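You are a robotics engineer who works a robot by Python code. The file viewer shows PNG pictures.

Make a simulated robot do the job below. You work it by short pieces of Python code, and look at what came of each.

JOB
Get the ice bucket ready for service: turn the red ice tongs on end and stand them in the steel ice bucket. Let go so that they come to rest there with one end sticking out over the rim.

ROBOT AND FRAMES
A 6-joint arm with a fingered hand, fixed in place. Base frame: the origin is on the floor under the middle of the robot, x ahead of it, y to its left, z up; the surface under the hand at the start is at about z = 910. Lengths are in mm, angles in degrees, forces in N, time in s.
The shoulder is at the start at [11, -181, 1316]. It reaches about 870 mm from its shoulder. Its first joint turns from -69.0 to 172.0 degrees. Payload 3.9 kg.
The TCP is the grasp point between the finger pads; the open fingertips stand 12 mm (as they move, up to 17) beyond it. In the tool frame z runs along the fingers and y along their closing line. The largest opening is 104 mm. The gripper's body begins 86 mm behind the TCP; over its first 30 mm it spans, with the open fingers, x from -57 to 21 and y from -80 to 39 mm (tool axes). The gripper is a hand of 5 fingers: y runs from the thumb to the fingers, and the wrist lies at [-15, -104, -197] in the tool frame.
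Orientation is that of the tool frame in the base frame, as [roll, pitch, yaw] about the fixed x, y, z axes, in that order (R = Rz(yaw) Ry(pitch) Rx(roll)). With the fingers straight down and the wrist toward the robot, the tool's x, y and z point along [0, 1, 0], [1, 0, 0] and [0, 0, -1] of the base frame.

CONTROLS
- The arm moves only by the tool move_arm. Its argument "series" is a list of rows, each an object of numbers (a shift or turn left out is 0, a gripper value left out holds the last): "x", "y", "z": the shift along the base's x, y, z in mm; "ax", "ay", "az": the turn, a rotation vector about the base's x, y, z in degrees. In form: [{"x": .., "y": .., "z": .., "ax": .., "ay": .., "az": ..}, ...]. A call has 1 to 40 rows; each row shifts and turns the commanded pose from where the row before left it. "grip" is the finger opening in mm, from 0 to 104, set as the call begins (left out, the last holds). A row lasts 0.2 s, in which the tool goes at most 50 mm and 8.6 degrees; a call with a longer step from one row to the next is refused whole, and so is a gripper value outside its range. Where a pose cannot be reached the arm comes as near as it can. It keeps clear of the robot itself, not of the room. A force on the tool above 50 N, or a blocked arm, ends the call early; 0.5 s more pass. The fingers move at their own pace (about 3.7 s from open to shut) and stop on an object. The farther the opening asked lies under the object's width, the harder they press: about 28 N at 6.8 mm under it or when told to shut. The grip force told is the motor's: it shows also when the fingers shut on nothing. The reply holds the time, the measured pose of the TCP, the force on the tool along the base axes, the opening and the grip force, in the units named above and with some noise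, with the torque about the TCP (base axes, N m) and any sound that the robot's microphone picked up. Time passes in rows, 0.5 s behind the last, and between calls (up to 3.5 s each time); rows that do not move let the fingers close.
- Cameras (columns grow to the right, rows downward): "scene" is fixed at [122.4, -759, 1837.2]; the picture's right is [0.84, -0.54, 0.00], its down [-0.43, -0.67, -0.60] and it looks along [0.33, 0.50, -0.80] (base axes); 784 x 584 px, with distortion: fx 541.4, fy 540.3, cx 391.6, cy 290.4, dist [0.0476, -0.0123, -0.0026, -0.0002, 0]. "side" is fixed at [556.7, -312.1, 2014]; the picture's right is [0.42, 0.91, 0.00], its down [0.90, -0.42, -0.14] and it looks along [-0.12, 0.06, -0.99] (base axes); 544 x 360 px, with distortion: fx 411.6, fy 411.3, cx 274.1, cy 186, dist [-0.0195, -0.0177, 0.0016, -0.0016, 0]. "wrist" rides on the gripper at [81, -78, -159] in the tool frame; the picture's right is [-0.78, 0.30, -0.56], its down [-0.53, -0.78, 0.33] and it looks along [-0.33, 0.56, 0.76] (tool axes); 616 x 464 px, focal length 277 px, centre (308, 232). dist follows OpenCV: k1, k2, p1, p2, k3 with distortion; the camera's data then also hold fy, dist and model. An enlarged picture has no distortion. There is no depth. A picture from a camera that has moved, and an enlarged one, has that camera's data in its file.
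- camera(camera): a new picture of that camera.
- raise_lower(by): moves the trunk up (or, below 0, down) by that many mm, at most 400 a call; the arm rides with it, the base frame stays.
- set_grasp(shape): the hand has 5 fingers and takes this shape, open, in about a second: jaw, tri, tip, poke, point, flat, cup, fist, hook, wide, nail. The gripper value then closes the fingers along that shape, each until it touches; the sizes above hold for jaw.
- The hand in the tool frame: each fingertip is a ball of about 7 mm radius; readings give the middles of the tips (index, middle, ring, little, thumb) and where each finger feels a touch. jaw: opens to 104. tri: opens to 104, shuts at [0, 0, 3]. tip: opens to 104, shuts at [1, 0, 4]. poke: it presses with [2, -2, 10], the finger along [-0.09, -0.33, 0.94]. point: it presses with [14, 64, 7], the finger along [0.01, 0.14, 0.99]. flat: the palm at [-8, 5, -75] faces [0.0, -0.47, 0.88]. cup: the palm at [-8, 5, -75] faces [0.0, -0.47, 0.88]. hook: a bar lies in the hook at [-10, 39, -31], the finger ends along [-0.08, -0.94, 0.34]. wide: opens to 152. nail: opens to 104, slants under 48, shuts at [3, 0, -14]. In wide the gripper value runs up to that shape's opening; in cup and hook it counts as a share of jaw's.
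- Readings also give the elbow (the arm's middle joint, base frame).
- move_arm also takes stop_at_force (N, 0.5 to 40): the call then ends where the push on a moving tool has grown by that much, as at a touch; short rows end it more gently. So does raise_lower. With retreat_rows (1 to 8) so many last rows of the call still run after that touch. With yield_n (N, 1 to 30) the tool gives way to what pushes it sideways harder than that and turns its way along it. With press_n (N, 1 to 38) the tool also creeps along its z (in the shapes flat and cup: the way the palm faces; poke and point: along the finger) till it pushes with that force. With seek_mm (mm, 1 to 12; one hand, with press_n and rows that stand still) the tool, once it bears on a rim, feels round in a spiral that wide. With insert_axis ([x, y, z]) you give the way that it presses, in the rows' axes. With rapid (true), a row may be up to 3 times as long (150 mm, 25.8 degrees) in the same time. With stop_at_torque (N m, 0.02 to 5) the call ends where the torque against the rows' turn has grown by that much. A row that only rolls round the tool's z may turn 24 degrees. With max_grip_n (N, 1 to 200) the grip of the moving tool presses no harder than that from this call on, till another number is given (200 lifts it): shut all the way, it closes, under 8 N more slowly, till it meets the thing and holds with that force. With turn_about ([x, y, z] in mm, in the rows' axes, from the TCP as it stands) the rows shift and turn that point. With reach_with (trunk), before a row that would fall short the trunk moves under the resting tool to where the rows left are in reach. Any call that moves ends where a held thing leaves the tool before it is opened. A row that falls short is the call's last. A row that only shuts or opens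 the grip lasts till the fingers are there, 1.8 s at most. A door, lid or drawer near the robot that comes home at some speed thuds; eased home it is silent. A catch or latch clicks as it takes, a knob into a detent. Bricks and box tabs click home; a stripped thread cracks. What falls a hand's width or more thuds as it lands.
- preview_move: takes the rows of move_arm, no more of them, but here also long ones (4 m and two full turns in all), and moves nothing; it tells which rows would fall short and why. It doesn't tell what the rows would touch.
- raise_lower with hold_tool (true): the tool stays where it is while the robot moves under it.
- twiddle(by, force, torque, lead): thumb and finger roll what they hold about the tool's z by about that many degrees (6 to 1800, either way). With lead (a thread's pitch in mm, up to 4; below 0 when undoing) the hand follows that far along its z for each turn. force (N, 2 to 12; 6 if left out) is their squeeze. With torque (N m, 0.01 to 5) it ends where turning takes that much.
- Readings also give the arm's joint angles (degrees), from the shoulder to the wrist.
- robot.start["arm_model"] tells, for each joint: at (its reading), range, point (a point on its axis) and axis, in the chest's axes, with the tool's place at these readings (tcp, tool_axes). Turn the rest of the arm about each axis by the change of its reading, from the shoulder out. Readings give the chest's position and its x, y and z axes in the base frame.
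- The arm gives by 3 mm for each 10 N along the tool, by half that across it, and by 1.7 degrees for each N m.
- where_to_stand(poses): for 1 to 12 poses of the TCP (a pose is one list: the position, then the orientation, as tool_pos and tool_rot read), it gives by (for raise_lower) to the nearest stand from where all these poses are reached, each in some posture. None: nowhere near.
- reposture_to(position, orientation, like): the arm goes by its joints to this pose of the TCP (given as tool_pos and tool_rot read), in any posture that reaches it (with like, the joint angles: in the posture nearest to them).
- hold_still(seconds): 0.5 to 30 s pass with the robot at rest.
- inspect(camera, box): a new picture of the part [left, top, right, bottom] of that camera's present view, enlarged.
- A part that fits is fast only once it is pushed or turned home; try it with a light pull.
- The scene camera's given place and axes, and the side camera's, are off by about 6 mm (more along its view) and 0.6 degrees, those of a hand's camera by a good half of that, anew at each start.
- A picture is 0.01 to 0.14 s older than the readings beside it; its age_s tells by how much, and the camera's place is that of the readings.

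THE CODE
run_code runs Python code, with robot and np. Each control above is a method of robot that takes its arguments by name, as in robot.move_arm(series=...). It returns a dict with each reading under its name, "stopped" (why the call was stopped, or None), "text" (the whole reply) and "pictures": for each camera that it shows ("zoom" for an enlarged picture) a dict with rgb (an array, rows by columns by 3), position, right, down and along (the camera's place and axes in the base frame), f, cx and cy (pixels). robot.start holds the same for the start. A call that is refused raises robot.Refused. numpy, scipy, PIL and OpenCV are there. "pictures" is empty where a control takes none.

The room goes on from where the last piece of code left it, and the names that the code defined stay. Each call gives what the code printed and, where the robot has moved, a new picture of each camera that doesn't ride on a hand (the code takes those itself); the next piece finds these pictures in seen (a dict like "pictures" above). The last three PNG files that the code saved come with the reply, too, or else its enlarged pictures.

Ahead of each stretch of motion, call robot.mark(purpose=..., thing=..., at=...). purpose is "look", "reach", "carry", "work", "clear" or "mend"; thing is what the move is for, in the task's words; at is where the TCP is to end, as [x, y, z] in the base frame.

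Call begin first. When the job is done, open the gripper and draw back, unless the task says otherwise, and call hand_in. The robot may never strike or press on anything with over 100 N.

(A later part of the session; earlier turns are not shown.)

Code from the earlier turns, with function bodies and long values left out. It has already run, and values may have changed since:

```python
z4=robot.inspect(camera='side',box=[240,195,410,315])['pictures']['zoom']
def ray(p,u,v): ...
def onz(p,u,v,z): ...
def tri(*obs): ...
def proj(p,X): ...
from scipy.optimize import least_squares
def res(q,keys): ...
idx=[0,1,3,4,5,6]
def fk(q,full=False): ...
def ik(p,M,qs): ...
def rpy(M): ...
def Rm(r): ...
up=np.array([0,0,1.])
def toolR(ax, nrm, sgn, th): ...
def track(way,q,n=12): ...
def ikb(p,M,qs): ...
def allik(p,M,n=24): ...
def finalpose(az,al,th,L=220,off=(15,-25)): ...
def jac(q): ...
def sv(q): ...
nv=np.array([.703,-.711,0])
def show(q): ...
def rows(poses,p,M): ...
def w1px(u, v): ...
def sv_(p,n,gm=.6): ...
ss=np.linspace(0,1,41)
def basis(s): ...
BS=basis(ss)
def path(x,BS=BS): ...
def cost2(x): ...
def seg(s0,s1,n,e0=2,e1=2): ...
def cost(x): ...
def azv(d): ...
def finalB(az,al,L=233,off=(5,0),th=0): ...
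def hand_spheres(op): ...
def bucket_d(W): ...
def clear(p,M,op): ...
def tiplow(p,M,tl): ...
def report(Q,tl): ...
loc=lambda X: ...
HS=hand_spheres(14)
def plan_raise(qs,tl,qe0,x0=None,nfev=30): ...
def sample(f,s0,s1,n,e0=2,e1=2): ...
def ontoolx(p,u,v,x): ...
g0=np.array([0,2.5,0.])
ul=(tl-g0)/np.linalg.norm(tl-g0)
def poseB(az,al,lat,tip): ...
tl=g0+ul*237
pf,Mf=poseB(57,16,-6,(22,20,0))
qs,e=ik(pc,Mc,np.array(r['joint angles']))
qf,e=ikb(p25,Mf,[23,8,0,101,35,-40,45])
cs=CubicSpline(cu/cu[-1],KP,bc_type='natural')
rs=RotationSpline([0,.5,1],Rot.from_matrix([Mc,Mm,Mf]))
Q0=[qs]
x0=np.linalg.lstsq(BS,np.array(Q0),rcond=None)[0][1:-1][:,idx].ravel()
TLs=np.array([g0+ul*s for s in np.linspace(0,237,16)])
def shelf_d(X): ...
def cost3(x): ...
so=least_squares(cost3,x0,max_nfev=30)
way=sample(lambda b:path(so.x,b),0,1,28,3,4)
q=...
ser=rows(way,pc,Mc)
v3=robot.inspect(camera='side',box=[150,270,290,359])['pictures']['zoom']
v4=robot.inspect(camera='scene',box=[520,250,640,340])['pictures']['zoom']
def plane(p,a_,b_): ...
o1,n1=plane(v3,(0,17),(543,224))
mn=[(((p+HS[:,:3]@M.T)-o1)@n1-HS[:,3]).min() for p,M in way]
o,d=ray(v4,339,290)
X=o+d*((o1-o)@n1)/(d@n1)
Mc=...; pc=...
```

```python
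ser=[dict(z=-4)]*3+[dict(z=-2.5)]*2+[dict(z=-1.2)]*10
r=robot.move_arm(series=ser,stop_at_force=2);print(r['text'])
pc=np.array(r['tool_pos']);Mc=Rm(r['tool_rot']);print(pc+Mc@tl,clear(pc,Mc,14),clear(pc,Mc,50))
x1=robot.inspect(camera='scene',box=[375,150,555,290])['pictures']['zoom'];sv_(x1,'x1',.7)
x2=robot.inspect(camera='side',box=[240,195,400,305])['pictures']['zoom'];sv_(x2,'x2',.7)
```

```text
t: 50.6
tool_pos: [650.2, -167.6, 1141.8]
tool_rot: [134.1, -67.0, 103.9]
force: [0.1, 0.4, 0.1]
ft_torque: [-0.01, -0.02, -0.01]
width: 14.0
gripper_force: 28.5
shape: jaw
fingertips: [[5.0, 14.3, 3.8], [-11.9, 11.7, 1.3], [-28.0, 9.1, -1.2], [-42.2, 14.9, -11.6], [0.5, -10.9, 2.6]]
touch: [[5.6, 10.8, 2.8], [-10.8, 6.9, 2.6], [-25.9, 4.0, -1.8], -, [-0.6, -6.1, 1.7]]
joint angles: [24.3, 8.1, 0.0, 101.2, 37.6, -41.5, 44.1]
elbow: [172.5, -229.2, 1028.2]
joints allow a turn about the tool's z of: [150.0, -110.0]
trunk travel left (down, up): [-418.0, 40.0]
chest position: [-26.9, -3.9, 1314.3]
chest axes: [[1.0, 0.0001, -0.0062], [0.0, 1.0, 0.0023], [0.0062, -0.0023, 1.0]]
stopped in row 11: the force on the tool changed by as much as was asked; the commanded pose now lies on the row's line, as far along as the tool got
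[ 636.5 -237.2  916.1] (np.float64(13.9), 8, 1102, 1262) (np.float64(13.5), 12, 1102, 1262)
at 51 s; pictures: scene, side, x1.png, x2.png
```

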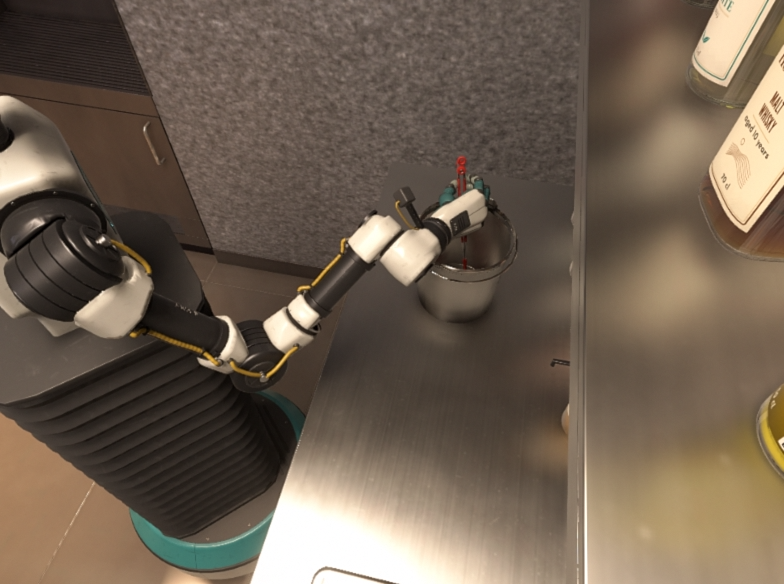

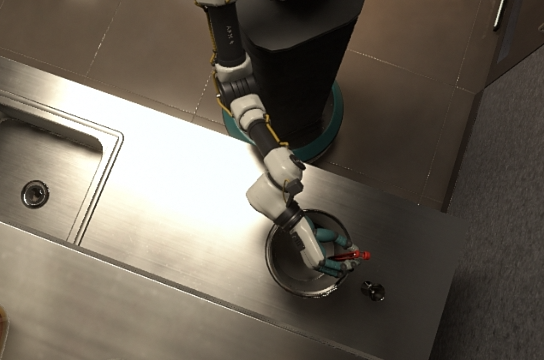

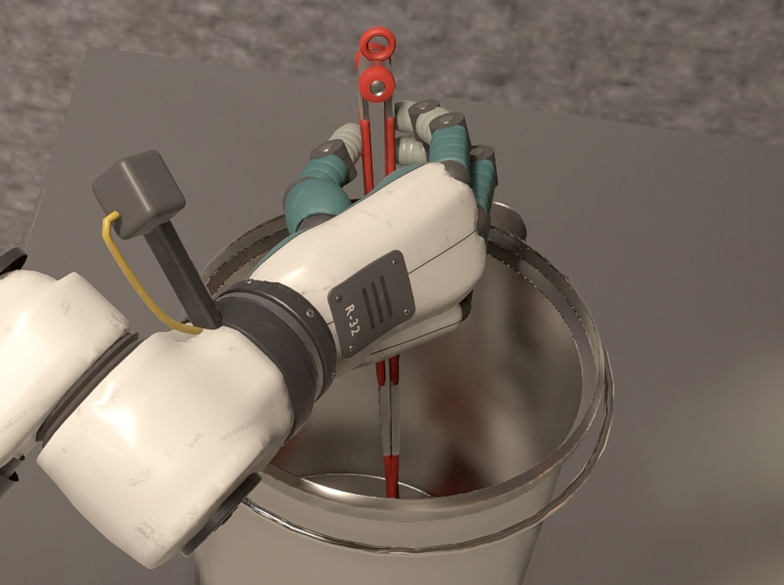

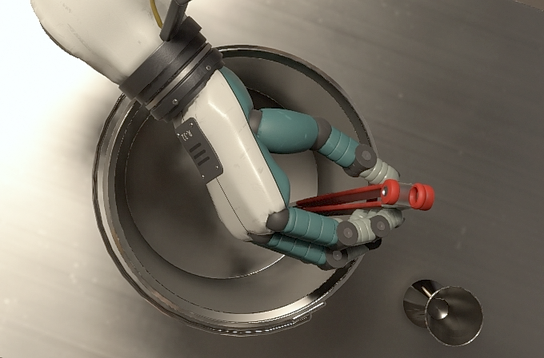

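```python
pend=pc+np.array([-75,-125,135.])
robot.mark(purpose='clear',thing='red ice tongs',at=[float(v) for v in pend])
r=robot.move_arm(series=[{}],grip=58);print(r['text'])
x8=robot.inspect(camera='wrist',box=[170,180,470,400])['pictures']['zoom'];sv_(x8,'x8',.6)
x1=robot.inspect(camera='scene',box=[375,150,555,290])['pictures']['zoom'];sv_(x1,'x1',.7)
x2=robot.inspect(camera='side',box=[240,195,400,305])['pictures']['zoom'];sv_(x2,'x2',.7)
```

```text
t: 52.0
tool_pos: [649.7, -166.7, 1141.2]
tool_rot: [134.1, -67.0, 103.9]
force: [-0.3, 0.8, -0.3]
mean force: [0.01, 0.08, 0.04]
ft_torque: [0.0, 0.05, 0.03]
width: 57.3
gripper_force: 0.1
shape: jaw
fingertips: [[5.7, 36.1, 4.2], [-10.9, 36.6, 3.7], [-28.8, 37.3, 1.0], [-42.4, 40.1, -12.0], [-0.8, -38.3, 2.8]]
joint angles: [24.3, 8.0, 0.0, 101.2, 37.4, -41.6, 44.0]
elbow: [174.0, -229.4, 1026.9]
joints allow a turn about the tool's z of: [150.0, -110.0]
trunk travel left (down, up): [-418.0, 40.0]
chest position: [-27.0, -3.9, 1314.3]
chest axes: [[1.0, 0.0, -0.0061], [0.0, 1.0, 0.0023], [0.0061, -0.0023, 1.0]]
at 52 s; pictures: scene, side, x8.png, x1.png, x2.png
```

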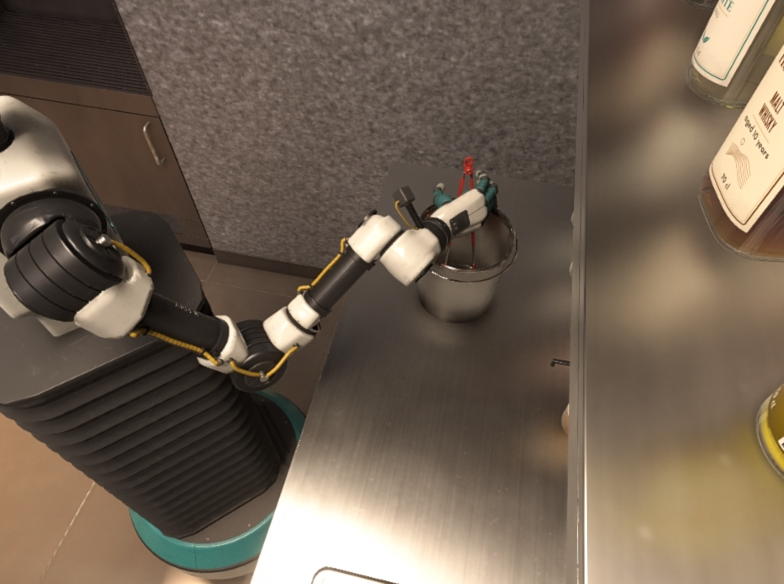

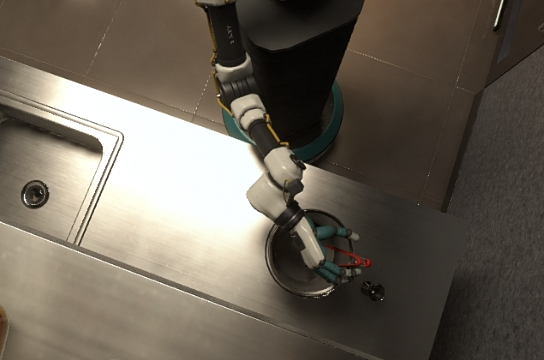

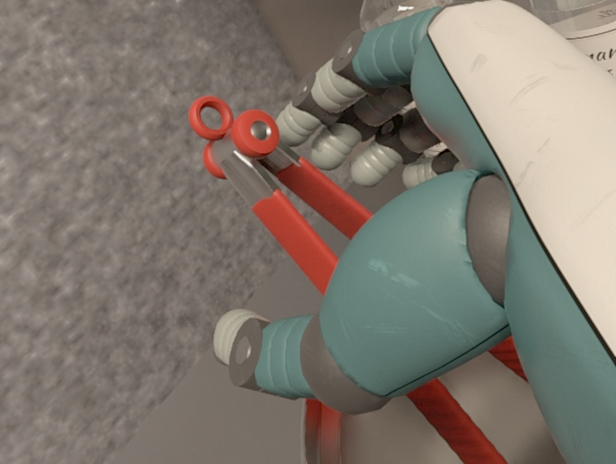

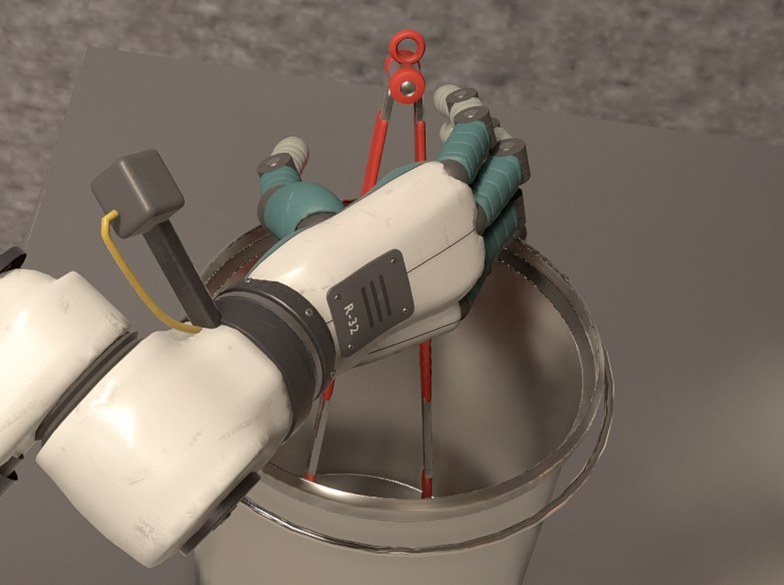

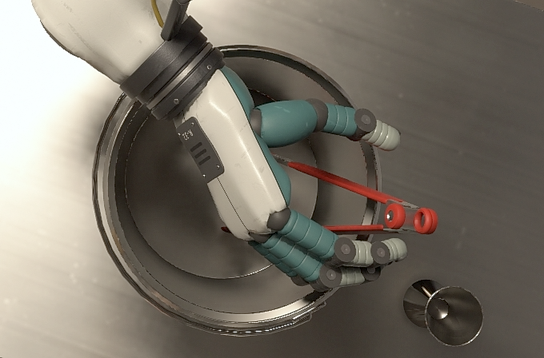

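```python
pc=np.array(r['tool_pos']);Mc=Rm(r['tool_rot'])
p1=pc-Mc[:,2]*60+up*25;pend=pc+np.array([-75,-110,150.])
n=12;k=np.arange(n);w_=np.minimum(1,np.minimum((k+1)/4,(n-k)/3));u_=np.cumsum(w_)/w_.sum()
way=[((1-s)**2*pc+2*s*(1-s)*p1+s*s*pend,Mc) for s in u_]
cl=[float(clear(p,M,min(104,58+6*(i+2)))[0]) for i,(p,M) in enumerate(way)];print(cl)
ser=rows(way,pc,Mc);pv=robot.preview_move(series=ser);print(pv['text'])
if min(cl)>10 and 'every row' in pv['text']:
    robot.mark(purpose='clear',thing='red ice tongs',at=[float(v) for v in pend])
    r=robot.move_arm(series=ser,grip=104);print(r['text'])
    w9=robot.camera(camera='wrist')['pictures']['wrist'];sv_(w9,'w9',.7)
    x1=robot.inspect(camera='scene',box=[350,130,590,330])['pictures']['zoom'];sv_(x1,'x1',.7)
    x2=robot.inspect(camera='side',box=[240,195,400,305])['pictures']['zoom'];sv_(x2,'x2',.7)
```

```text
[15.5, 21.8, 30.2, 38.1, 50.7, 65.7, 83.7, 101.8, 122.2, 142.8, 157.4, 165.1]
every row is in reach
fingertips at the last pose, as now bent (base frame): [[607.0, -289.0, 1306.0], [608.0, -295.0, 1291.0], [609.0, -305.0, 1276.0], [605.0, -321.0, 1267.0], [545.0, -257.0, 1280.0]]
t: 54.9
tool_pos: [573.7, -278.9, 1293.1]
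tool_rot: [134.1, -67.0, 103.9]
force: [-0.7, 0.0, -0.1]
ft_torque: [-0.02, -0.01, -0.04]
width: 96.7
gripper_force: 0.1
shape: jaw
fingertips: [[6.1, 57.6, 2.7], [-11.2, 58.9, 3.7], [-28.3, 60.3, 0.3], [-41.7, 56.2, -19.1], [0.5, -59.3, 2.6]]
joint angles: [24.0, 43.9, 0.0, 118.2, 50.3, -44.9, 73.0]
elbow: [132.1, -406.9, 1107.2]
joints allow a turn about the tool's z of: [80.0, -20.0]
trunk travel left (down, up): [-418.0, 40.0]
chest position: [-28.4, -4.1, 1313.9]
chest axes: [[1.0, 0.0, -0.0056], [0.0, 1.0, 0.0035], [0.0056, -0.0035, 1.0]]
at 55 s; pictures: scene, side, w9.png, x1.png, x2.png
```

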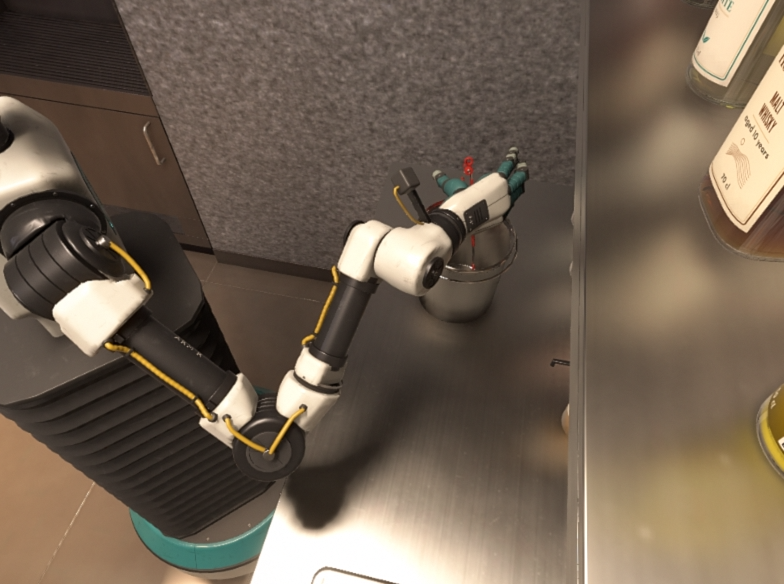

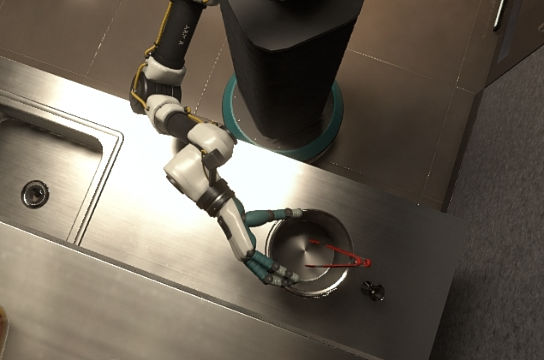

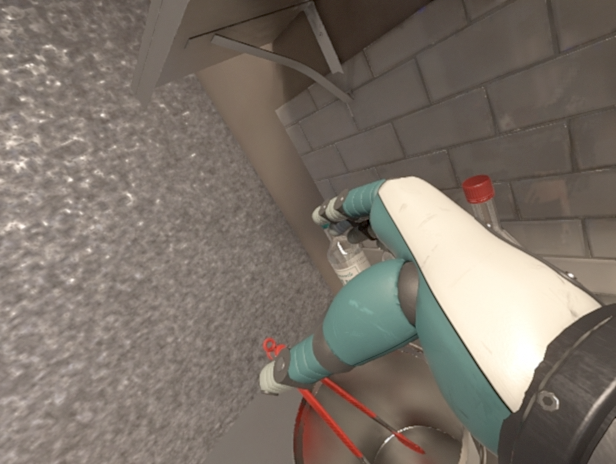

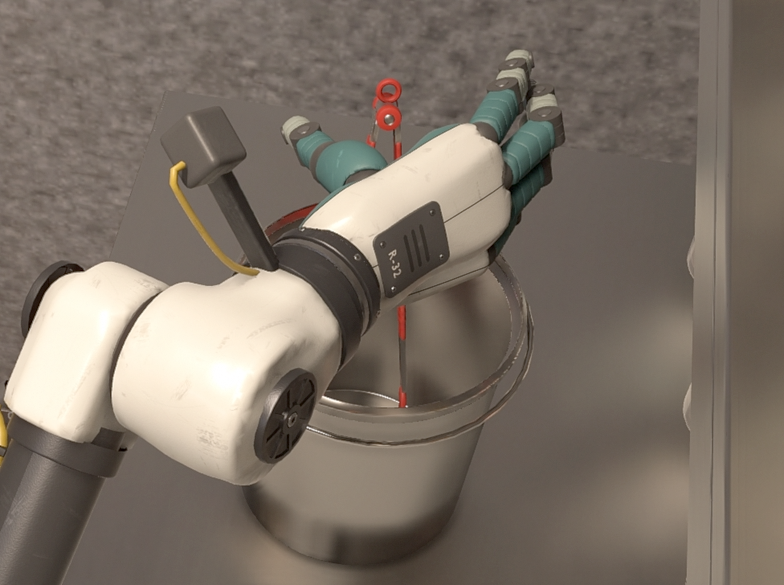

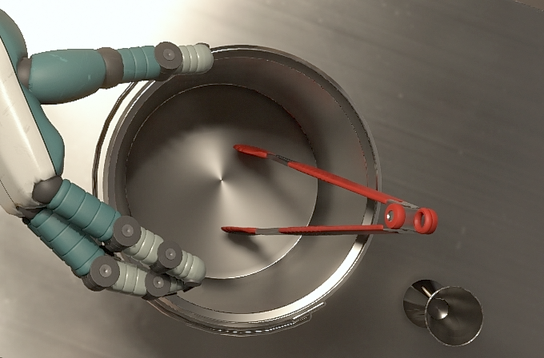

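```python
print('ring centre',tri((x1,389,90),(x2,427,221)),'rim z about 1095')
print('bucket shift',onz(x2,222,180,915)-onz(z4,210,162,915),'jigger shift',onz(x2,455,316,1000)-onz(z4,424,290,1000))
```

```text
ring centre (array([ 675.7, -160.4, 1172.2]), [4.0, 4.0]) rim z about 1095
bucket shift [ 2.8 -0.3  0. ] jigger shift [-0.   0.6  0. ]
at 55 s; pictures: none, as the robot has not moved
```

Request:
hand_in()

```text
Handed in.
```

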